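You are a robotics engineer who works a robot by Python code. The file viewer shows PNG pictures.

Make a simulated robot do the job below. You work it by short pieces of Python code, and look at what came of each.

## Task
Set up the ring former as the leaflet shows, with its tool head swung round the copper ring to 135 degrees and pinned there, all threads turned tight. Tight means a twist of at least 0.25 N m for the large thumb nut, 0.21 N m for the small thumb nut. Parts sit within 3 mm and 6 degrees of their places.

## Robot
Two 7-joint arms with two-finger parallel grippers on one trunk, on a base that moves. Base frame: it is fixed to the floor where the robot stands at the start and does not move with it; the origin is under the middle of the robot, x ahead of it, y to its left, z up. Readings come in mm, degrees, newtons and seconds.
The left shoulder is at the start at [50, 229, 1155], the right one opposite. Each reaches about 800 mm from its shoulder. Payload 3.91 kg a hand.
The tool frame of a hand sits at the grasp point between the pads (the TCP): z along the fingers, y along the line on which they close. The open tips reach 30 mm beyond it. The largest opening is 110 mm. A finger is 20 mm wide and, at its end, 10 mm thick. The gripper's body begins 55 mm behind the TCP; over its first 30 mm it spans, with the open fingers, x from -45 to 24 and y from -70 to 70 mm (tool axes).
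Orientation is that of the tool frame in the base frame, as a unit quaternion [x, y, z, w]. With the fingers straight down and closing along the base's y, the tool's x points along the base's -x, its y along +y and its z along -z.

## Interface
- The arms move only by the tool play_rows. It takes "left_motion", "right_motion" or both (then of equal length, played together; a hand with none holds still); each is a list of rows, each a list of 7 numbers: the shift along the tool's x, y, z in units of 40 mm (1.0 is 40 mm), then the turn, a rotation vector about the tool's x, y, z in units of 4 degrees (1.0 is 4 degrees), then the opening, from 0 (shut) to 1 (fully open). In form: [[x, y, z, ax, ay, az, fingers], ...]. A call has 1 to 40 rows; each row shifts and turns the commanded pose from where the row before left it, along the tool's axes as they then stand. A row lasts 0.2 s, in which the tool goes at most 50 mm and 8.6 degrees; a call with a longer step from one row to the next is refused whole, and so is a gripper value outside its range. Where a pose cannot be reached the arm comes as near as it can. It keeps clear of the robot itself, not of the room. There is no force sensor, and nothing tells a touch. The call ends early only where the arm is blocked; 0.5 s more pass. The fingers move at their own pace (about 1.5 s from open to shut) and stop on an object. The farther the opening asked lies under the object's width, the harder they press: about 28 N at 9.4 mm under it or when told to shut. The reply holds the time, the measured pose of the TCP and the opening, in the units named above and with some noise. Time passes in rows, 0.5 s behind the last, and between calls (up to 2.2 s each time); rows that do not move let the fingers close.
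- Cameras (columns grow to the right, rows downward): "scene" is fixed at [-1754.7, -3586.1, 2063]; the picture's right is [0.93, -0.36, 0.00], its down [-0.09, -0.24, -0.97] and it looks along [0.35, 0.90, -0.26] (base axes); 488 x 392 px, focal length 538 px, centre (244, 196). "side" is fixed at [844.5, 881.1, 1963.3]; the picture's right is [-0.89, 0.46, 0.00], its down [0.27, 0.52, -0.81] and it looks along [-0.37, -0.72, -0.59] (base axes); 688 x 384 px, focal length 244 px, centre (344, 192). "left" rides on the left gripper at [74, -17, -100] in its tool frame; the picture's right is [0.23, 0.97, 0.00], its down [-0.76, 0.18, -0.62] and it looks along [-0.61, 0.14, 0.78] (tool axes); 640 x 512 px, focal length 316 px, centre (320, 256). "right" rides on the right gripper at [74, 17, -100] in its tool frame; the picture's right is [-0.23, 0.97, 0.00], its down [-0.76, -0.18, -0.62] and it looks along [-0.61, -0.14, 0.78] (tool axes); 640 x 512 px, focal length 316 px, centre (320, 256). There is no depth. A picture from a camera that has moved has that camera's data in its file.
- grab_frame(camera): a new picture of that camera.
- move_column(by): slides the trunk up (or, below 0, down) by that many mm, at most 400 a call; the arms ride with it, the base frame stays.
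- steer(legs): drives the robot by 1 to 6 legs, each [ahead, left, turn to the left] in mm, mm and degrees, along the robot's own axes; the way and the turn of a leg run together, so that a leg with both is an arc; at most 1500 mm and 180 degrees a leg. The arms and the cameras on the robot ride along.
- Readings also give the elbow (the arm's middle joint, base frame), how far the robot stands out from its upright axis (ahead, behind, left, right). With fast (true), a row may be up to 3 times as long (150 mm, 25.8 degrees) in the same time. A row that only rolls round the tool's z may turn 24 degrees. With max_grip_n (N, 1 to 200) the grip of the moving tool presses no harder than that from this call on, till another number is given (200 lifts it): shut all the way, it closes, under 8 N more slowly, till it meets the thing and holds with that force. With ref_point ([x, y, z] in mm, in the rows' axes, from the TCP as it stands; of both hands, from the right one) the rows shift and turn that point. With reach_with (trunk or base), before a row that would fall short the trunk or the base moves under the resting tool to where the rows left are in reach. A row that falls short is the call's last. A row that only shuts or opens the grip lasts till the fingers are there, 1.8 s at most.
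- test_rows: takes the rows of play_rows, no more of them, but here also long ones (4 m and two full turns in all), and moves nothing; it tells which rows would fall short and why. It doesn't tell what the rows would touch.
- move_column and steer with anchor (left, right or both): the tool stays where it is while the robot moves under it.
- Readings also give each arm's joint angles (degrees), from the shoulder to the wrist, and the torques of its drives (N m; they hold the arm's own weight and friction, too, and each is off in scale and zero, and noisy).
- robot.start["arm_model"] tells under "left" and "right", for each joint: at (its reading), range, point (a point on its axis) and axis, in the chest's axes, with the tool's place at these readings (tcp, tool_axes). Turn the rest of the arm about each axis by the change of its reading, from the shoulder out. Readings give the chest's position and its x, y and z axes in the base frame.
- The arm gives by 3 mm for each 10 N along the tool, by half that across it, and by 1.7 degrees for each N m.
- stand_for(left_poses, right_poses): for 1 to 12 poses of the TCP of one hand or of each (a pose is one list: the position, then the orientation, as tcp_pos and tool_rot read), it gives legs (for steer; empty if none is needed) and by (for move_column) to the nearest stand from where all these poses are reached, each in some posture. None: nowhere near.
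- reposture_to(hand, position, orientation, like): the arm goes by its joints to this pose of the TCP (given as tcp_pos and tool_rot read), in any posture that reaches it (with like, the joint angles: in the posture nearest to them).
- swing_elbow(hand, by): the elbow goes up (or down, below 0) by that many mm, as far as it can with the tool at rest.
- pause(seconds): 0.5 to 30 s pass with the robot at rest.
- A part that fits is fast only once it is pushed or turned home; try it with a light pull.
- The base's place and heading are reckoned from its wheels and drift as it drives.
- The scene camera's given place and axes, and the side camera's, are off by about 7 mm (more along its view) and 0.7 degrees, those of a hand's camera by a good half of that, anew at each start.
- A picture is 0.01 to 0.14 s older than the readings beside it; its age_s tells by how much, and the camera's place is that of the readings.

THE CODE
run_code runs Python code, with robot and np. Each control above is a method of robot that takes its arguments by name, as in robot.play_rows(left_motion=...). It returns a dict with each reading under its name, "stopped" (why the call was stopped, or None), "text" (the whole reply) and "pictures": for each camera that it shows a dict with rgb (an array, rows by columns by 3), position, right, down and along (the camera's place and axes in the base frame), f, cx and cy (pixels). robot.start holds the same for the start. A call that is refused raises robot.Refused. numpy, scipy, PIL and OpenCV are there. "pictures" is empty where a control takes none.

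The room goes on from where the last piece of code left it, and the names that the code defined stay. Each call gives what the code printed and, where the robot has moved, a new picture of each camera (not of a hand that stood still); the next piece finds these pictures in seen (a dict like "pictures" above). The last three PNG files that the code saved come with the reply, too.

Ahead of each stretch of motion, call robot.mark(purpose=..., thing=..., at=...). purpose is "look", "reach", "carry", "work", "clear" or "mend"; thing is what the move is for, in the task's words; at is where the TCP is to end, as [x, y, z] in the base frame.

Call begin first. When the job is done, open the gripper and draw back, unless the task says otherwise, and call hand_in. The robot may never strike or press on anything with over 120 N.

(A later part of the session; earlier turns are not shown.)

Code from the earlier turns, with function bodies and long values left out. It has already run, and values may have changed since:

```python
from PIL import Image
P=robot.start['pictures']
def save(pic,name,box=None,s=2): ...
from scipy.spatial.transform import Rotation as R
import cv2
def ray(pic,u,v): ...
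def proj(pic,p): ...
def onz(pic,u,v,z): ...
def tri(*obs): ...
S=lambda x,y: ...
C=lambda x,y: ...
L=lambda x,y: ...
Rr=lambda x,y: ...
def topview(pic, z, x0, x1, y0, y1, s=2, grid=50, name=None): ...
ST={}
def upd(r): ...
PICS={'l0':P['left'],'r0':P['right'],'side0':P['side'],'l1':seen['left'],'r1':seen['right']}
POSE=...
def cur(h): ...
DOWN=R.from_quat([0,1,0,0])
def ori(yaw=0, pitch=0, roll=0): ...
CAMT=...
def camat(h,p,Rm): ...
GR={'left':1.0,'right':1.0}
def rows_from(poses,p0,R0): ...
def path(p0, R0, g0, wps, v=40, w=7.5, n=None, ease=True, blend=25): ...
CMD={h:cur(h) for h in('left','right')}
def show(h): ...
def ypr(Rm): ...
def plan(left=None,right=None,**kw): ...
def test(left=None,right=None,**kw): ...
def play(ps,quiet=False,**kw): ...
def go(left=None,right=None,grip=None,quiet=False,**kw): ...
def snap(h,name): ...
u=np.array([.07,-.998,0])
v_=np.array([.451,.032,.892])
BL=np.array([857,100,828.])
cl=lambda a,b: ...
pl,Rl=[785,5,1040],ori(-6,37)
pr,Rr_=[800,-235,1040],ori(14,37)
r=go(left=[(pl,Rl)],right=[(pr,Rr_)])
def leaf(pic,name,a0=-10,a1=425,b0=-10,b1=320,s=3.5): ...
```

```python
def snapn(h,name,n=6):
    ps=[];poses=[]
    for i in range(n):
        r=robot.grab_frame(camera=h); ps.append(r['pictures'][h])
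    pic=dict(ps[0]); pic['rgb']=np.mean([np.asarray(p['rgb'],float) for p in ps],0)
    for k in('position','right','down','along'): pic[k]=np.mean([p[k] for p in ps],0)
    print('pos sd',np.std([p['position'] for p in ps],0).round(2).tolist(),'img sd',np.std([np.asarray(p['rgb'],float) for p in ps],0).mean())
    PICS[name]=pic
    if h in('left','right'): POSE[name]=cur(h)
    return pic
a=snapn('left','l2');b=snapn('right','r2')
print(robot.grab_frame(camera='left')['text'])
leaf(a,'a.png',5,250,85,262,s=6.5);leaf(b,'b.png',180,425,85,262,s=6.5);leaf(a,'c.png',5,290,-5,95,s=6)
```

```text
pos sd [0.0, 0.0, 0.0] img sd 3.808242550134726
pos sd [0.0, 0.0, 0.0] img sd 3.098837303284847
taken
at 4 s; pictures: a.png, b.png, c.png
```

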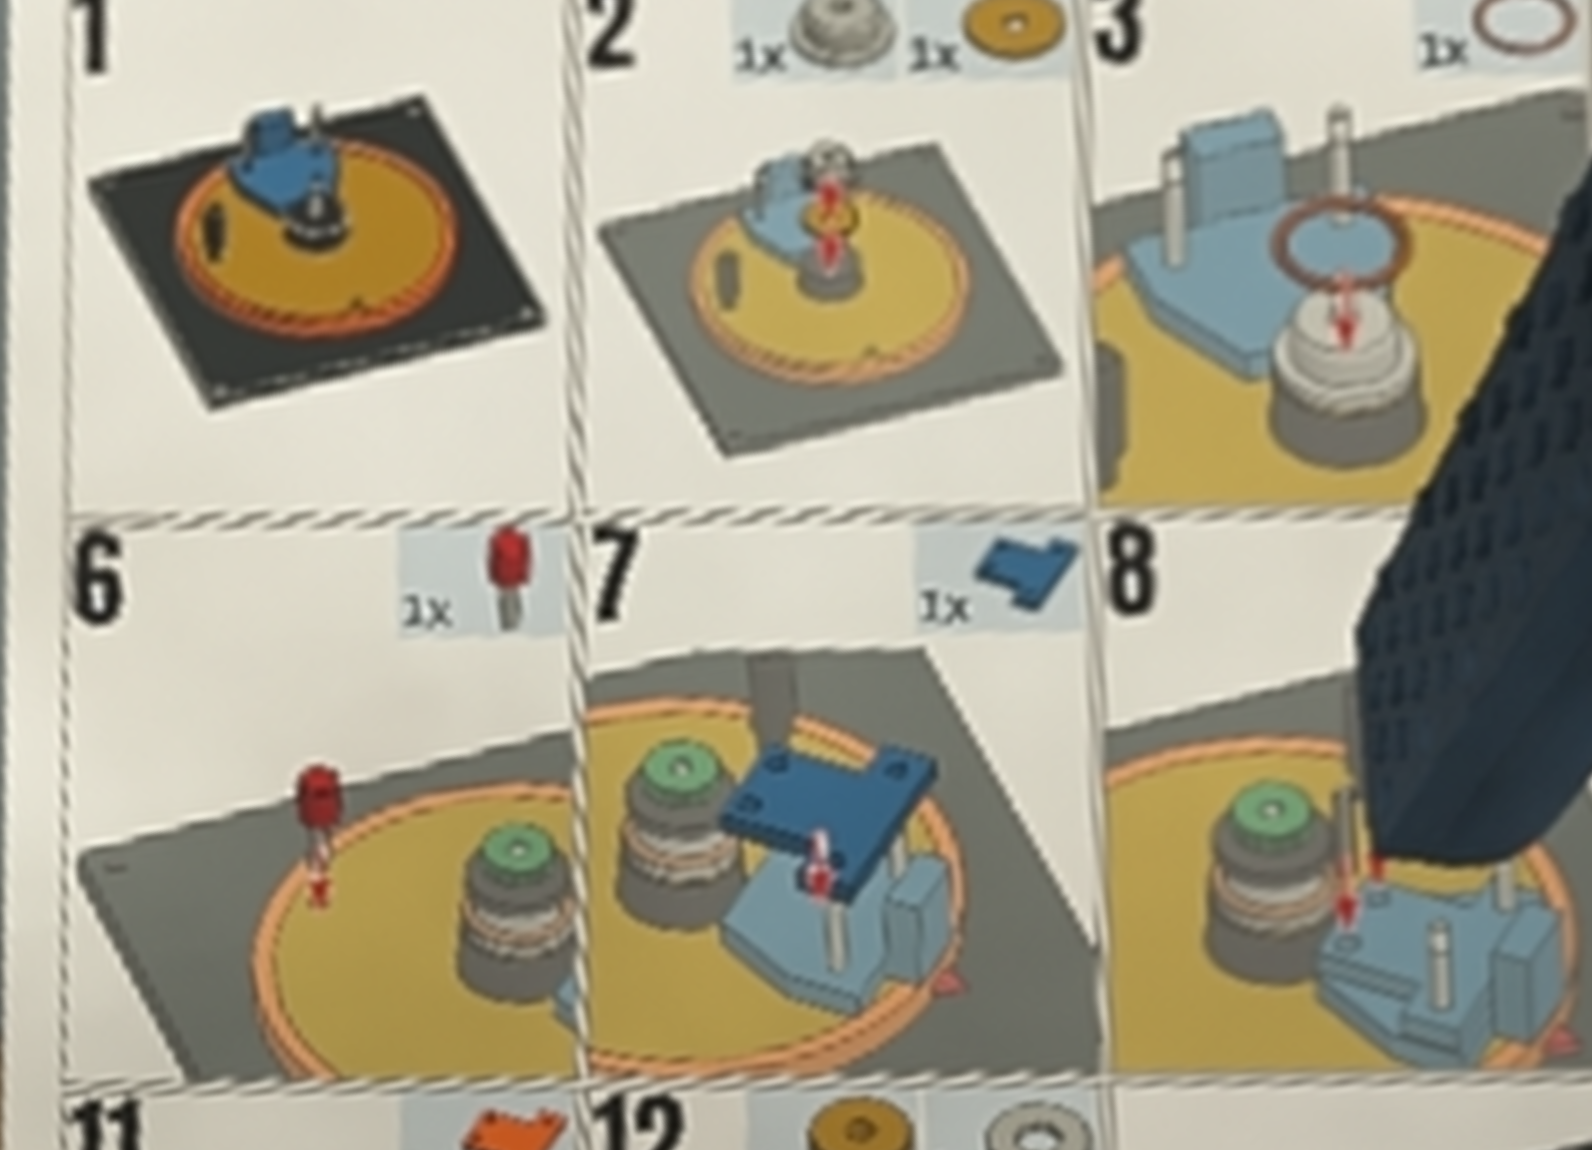

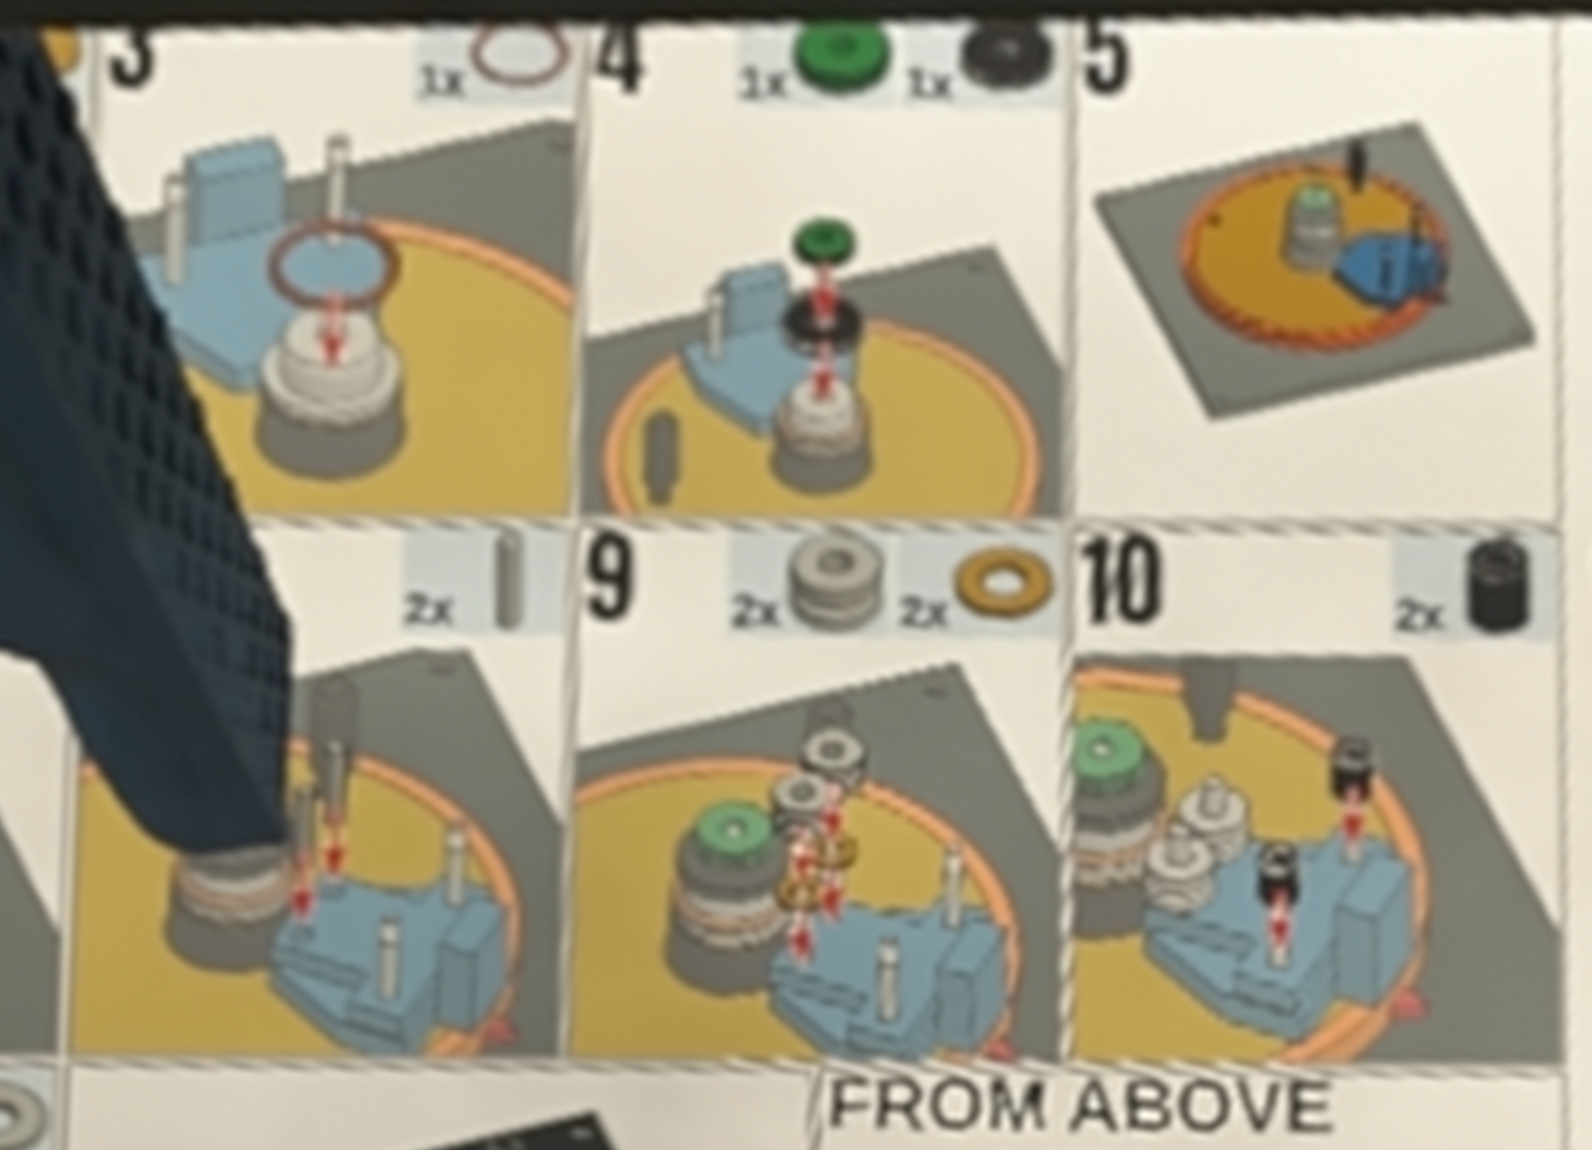

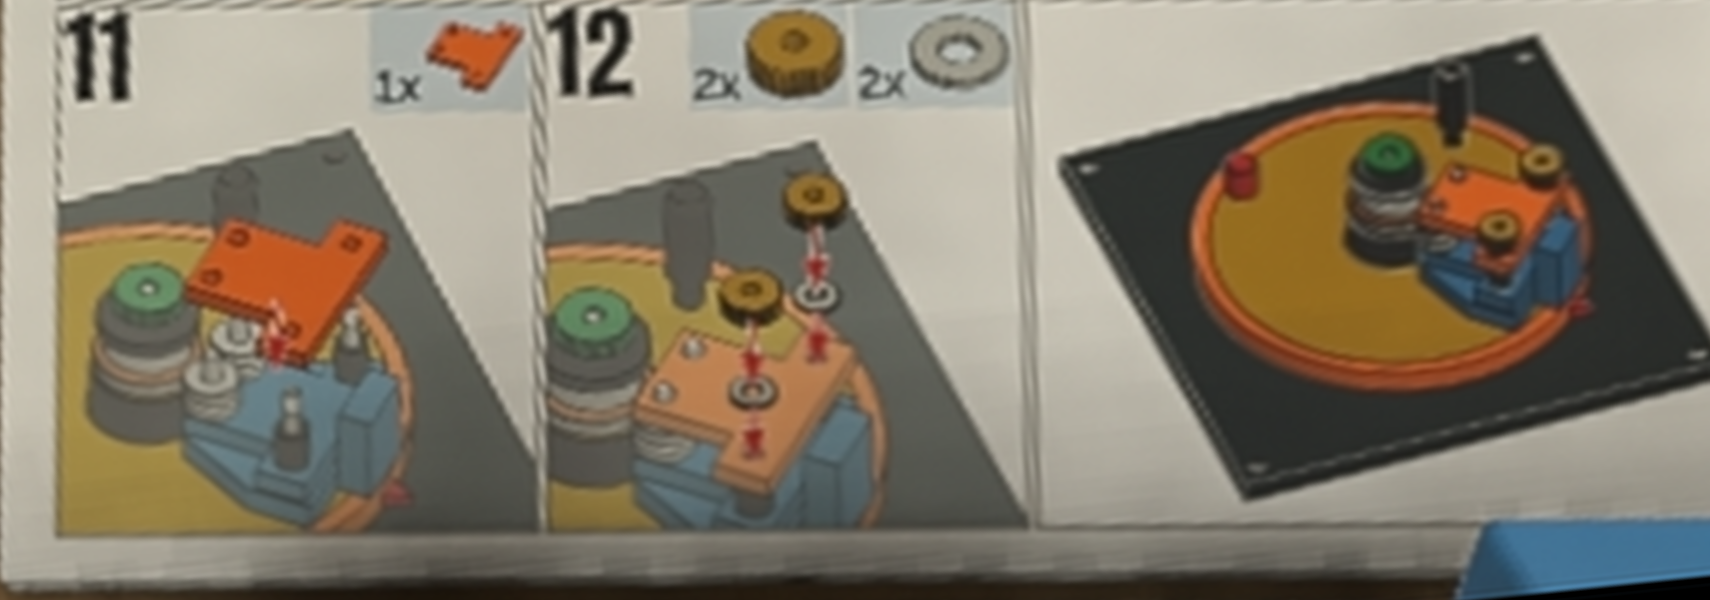

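```python
def view(pic,name,box=None,s=3,marks=None,rot=True,gam=1.0,circ=None):
    im=np.asarray(pic['rgb'],float)
    if gam!=1: im=255*(im/255)**gam
    box=box or (0,0,im.shape[1],im.shape[0]); box=tuple(int(round(x)) for x in box)
    I=Image.fromarray(im.clip(0,255).astype(np.uint8)).crop(box); I=I.resize((int(I.width*s),int(I.height*s)),Image.BICUBIC)
    a=np.array(I)
    f=lambda uv:((np.asarray(uv)-box[:2])*s)
    for m in (marks or []):
        q=f(proj(pic,m) if len(m)==3 else m); cv2.drawMarker(a,(int(q[0]),int(q[1])),(255,0,255),cv2.MARKER_CROSS,9,1)
    for c in (circ or []):
        q=f(proj(pic,c)); 
        for x in q: cv2.circle(a,(int(round(x[0]*4)),int(round(x[1]*4))),3,(0,255,255),-1,cv2.LINE_AA,2)
    step=10 if s>=5 else 20 if s>=2.5 else 50
    for x in range(-(-box[0]//step)*step,box[2],step):
        c=int((x-box[0])*s);cv2.line(a,(c,0),(c,6),(255,255,0),1);cv2.putText(a,str(x),(c-10,17),0,.35,(255,255,0),1)
    for y in range(-(-box[1]//step)*step,box[3],step):
        c=int((y-box[1])*s);cv2.line(a,(0,c),(6,c),(255,255,0),1);cv2.putText(a,str(y),(8,c+4),0,.35,(255,255,0),1)
    if name: Image.fromarray(a).save(name)
    return a
view(PICS['l1'],'a.png',(330,0,630,250),5)
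view(PICS['r1'],'b.png',(60,50,330,290),5)
view(PICS['l1'],'c.png',(40,0,340,240),5,gam=.7)
```

```text
at 4 s; pictures: a.png, b.png, c.png
```

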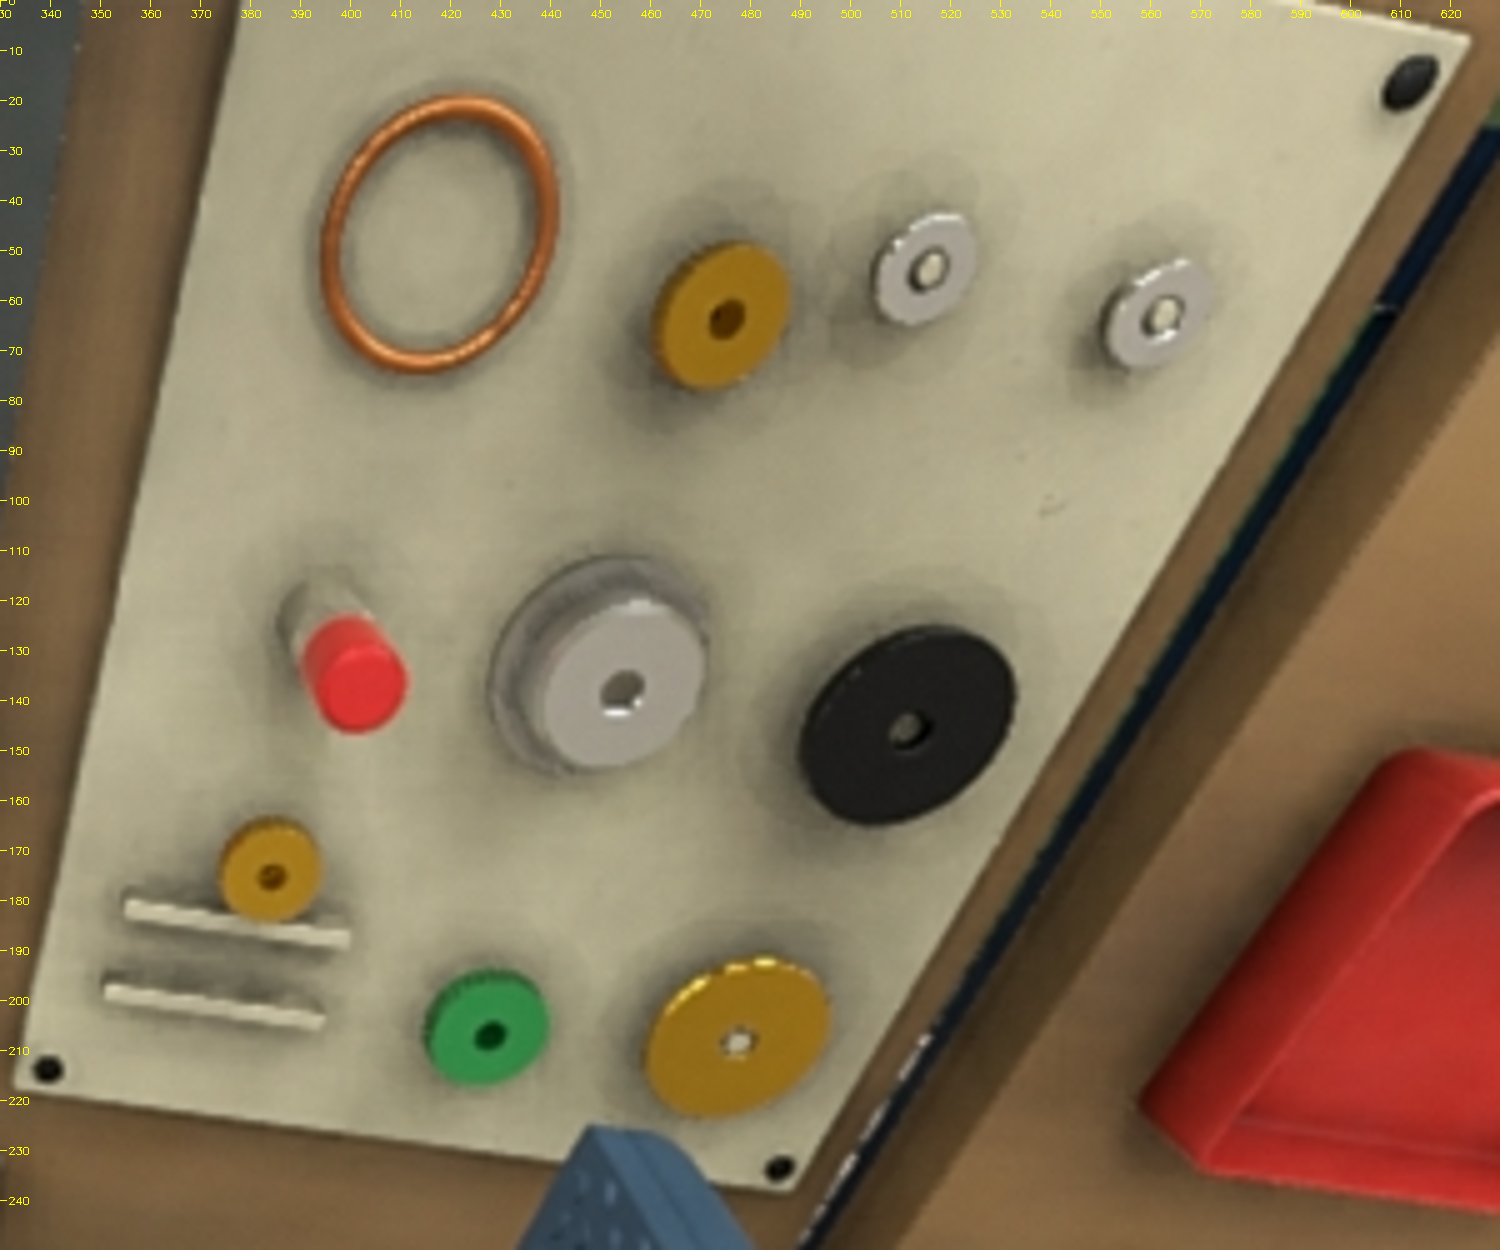

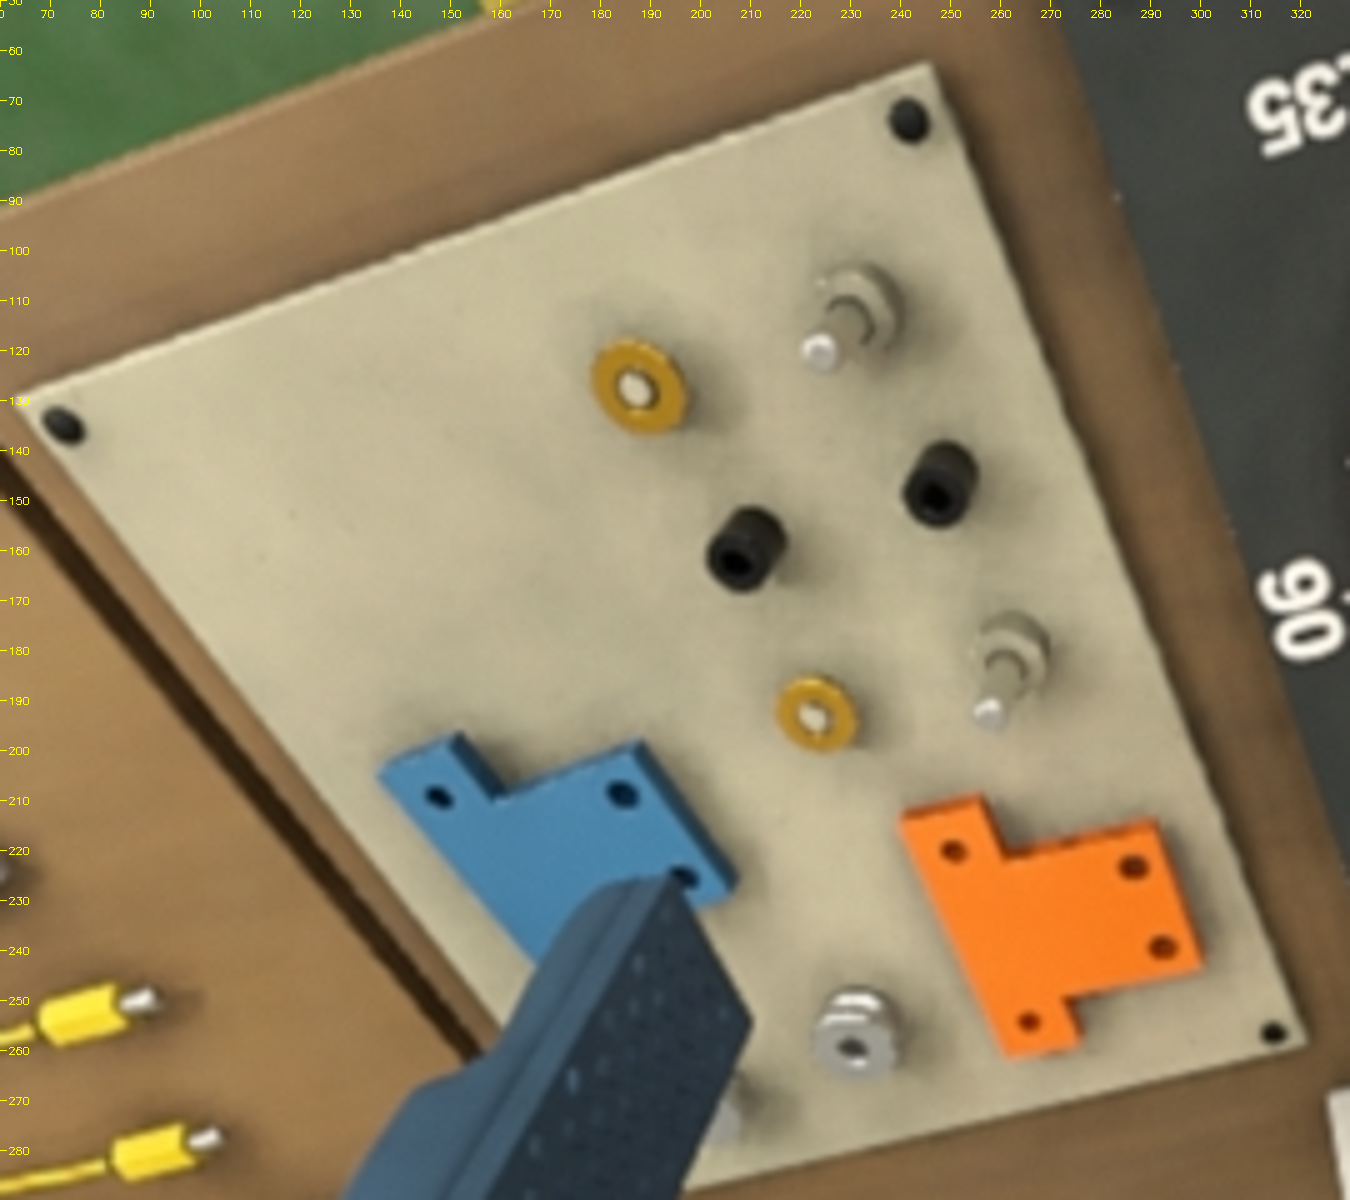

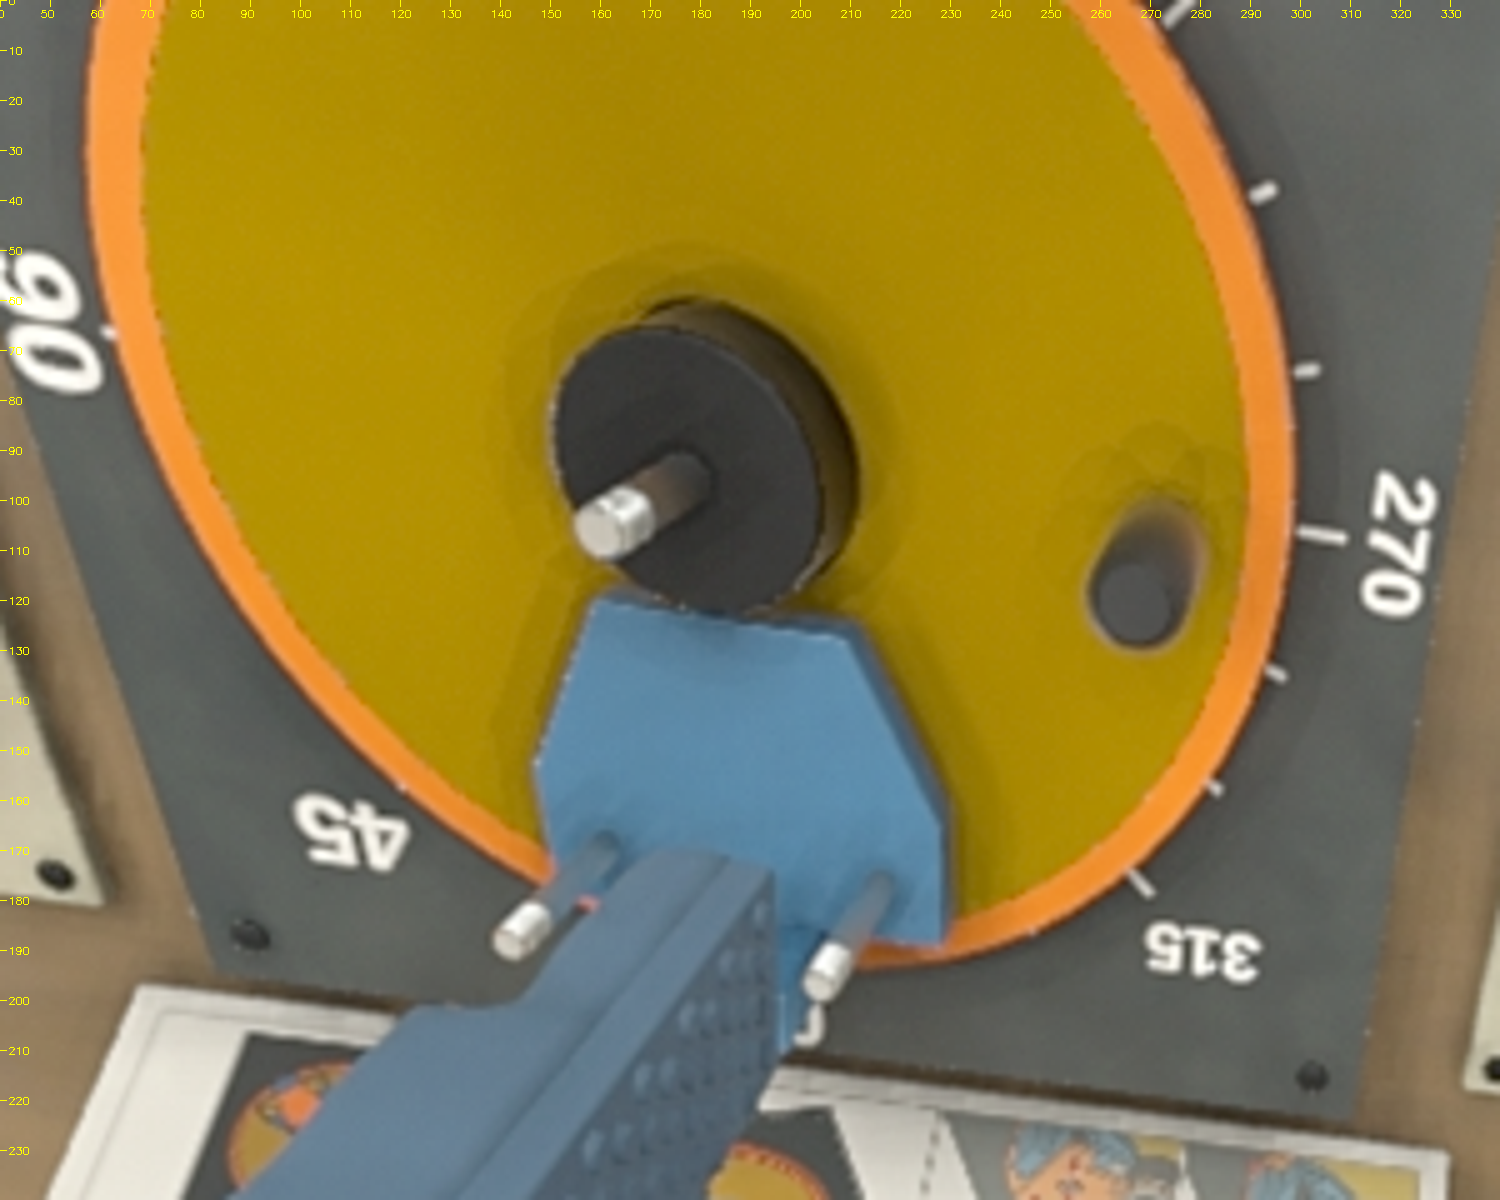

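```python
np.set_printoptions(precision=2,suppress=True,linewidth=160)
def camR(pic): return np.array([pic['right'],pic['down'],pic['along']]).T
for n in['l0','l1','l2','r0','r1','r2']:
    p,Rm=POSE[n];pic=PICS[n]
    print(n,pic['position'],Rm.inv().apply(np.array(pic['position'])-p),np.round(Rm.inv().as_matrix()@camR(pic),4).T.tolist(),pic['f'])
print(PICS['l2']['right'],PICS['l2']['position'],seen['left']['position'],seen['right']['position'])
import os;print(os.listdir('.'))
view(PICS['l0'],'a.png',(100,150,520,380),3.5,marks=[POSE['l0'][0]+POSE['l0'][1].apply(x) for x in [(10,55,30),(-10,55,30),(10,-55,30),(-10,-55,30),(10,65,30),(10,-65,30),(0,0,0)]])
view(PICS['r0'],'b.png',(100,150,520,380),3.5,marks=[POSE['r0'][0]+POSE['r0'][1].apply(x) for x in [(10,55,30),(-10,55,30),(10,-55,30),(-10,-55,30),(10,65,30),(10,-65,30),(0,0,0)]])
```

```text
l0 [ 306.9  152.  1284.7] [  73.93  -17.25 -101.25] [[0.2256, 0.9743, -0.001], [-0.7623, 0.1759, -0.6229], [-0.6067, 0.1412, 0.7822]] 316.4
l1 [ 566.2   10.5 1284.1] [ 73.63 -15.65 -99.05] [[0.2276, 0.9738, -0.0019], [-0.7626, 0.177, -0.6222], [-0.6055, 0.1431, 0.7829]] 316.4
l2 [ 663.9    0.5 1073.4] [ 73.9  -17.18 -99.26] [[0.2284, 0.9736, 0.0007], [-0.7614, 0.1791, -0.6231], [-0.6067, 0.1418, 0.7823]] 316.4
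r0 [ 252.4 -115.9 1269.9] [ 74.   15.9 -99.9] [[-0.2266, 0.974, -0.0003], [-0.7626, -0.1775, -0.6221], [-0.6059, -0.1407, 0.7829]] 316.4
r1 [ 511.3 -257.3 1269.4] [ 74.1  17.4 -99.6] [[-0.2276, 0.9738, -0.0009], [-0.7619, -0.1786, -0.6227], [-0.6065, -0.1411, 0.7824]] 316.4
r2 [ 681.5 -247.9 1076.9] [  72.99   16.33 -100.06] [[-0.2278, 0.9737, -0.0003], [-0.7608, -0.1782, -0.6242], [-0.6078, -0.142, 0.7813]] 316.4
[-0.08  0.99 -0.14] [ 663.9    0.5 1073.4] [ 663.9    0.5 1073.4] [ 681.5 -247.9 1076.9]
['now.json', '.link', '.new', 'a.png', '.mark', 'c.png', 'scene.png', 't3.png', '.shown', 't2.png', 'printed.txt', 'left.png', 'pics', 't1.png', 'side.png', 'b.png', 'right.png']
at 4 s; pictures: a.png, b.png
```

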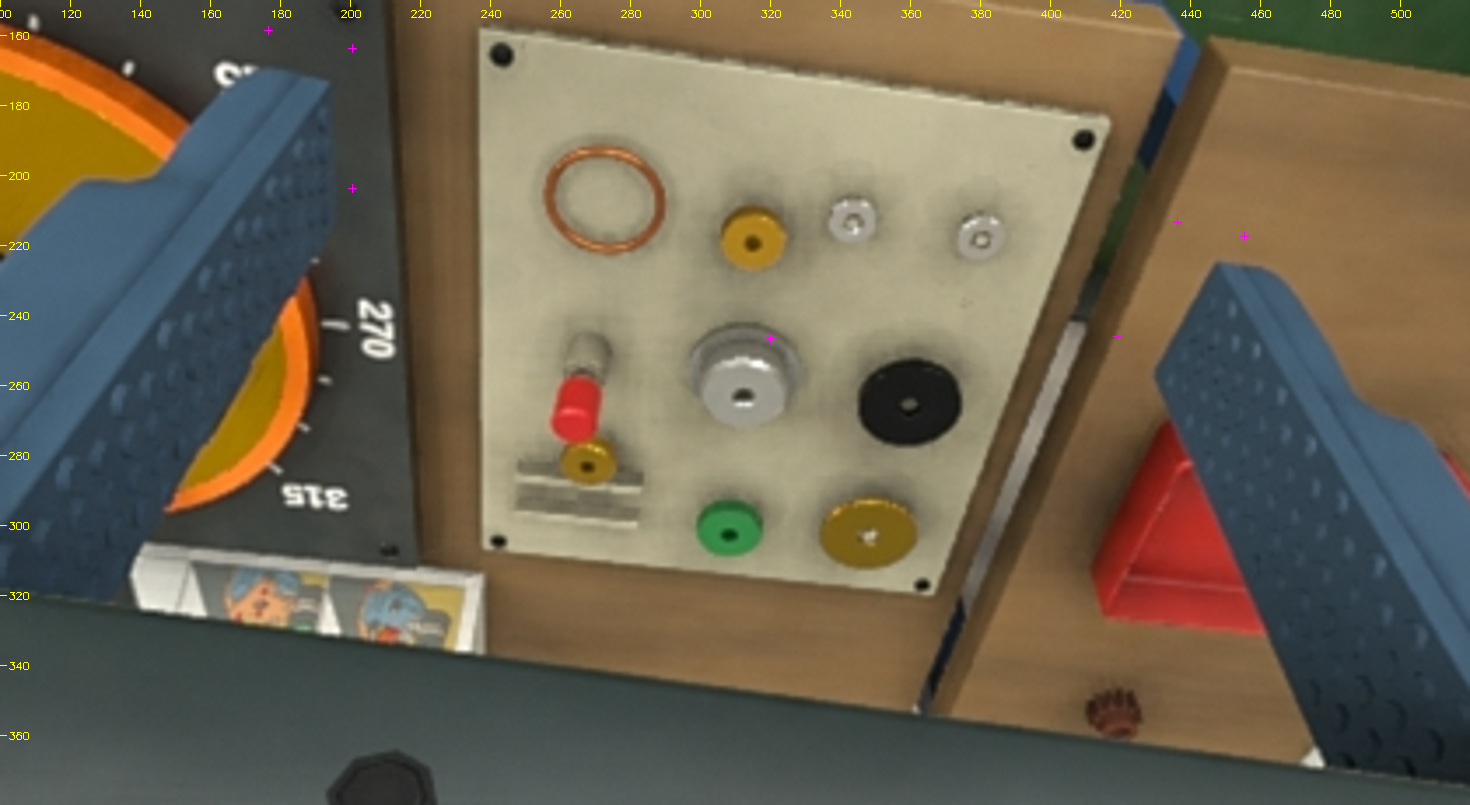

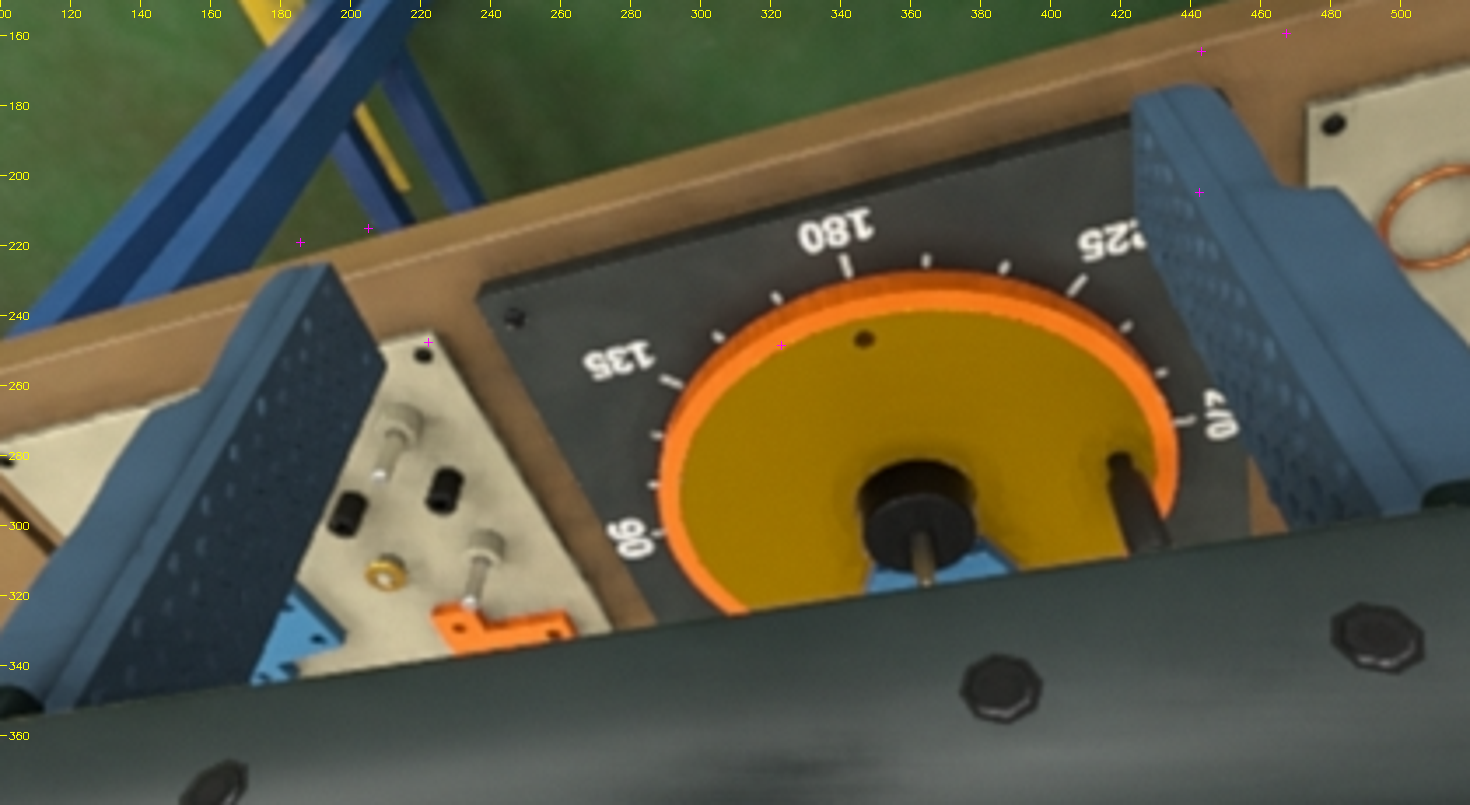

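```python
def toolcam(h):
    c=CAMT[h]; return dict(position=c['p'],right=c['r'],down=c['d'],along=c['a'],f=316.4,cx=320,cy=256)
def ony(pic,u,v,y):
    o,d=ray(pic,u,v); return o+d*(y-o[1])/d[1]
for h,pts in[('left',[(194,173.5,-55),(194.5,214,-55),(447.5,225,55),(430,257,55)]),('right',[(423.5,178,55),(424,218,55),(194,225,-55),(210,254.5,-55)])]:
    print(h,[ony(toolcam(h),*x) for x in pts])
a=view(PICS['l2'],None,(90,155,220,330),6,gam=.55);b=view(PICS['l2'],None,(415,210,545,385),6,gam=.55)
Image.fromarray(np.hstack([a,b])).save('a.png')
a=view(PICS['r2'],None,(95,210,225,385),6,gam=.55);b=view(PICS['r2'],None,(410,155,540,330),6,gam=.55)
Image.fromarray(np.hstack([a,b])).save('b.png')
```

```text
left [array([  9.11, -55.  ,  22.79]), array([-10.56, -55.  ,  22.62]), array([12.67, 55.  , 17.39]), array([-5.33, 55.  , 16.72])]
right [array([-11.09,  55.  ,  61.24]), array([-38.45,  55.  ,  63.18]), array([ 11.96, -55.  ,  18.45]), array([ -4.65, -55.  ,  17.8 ])]
at 4 s; pictures: a.png, b.png
```

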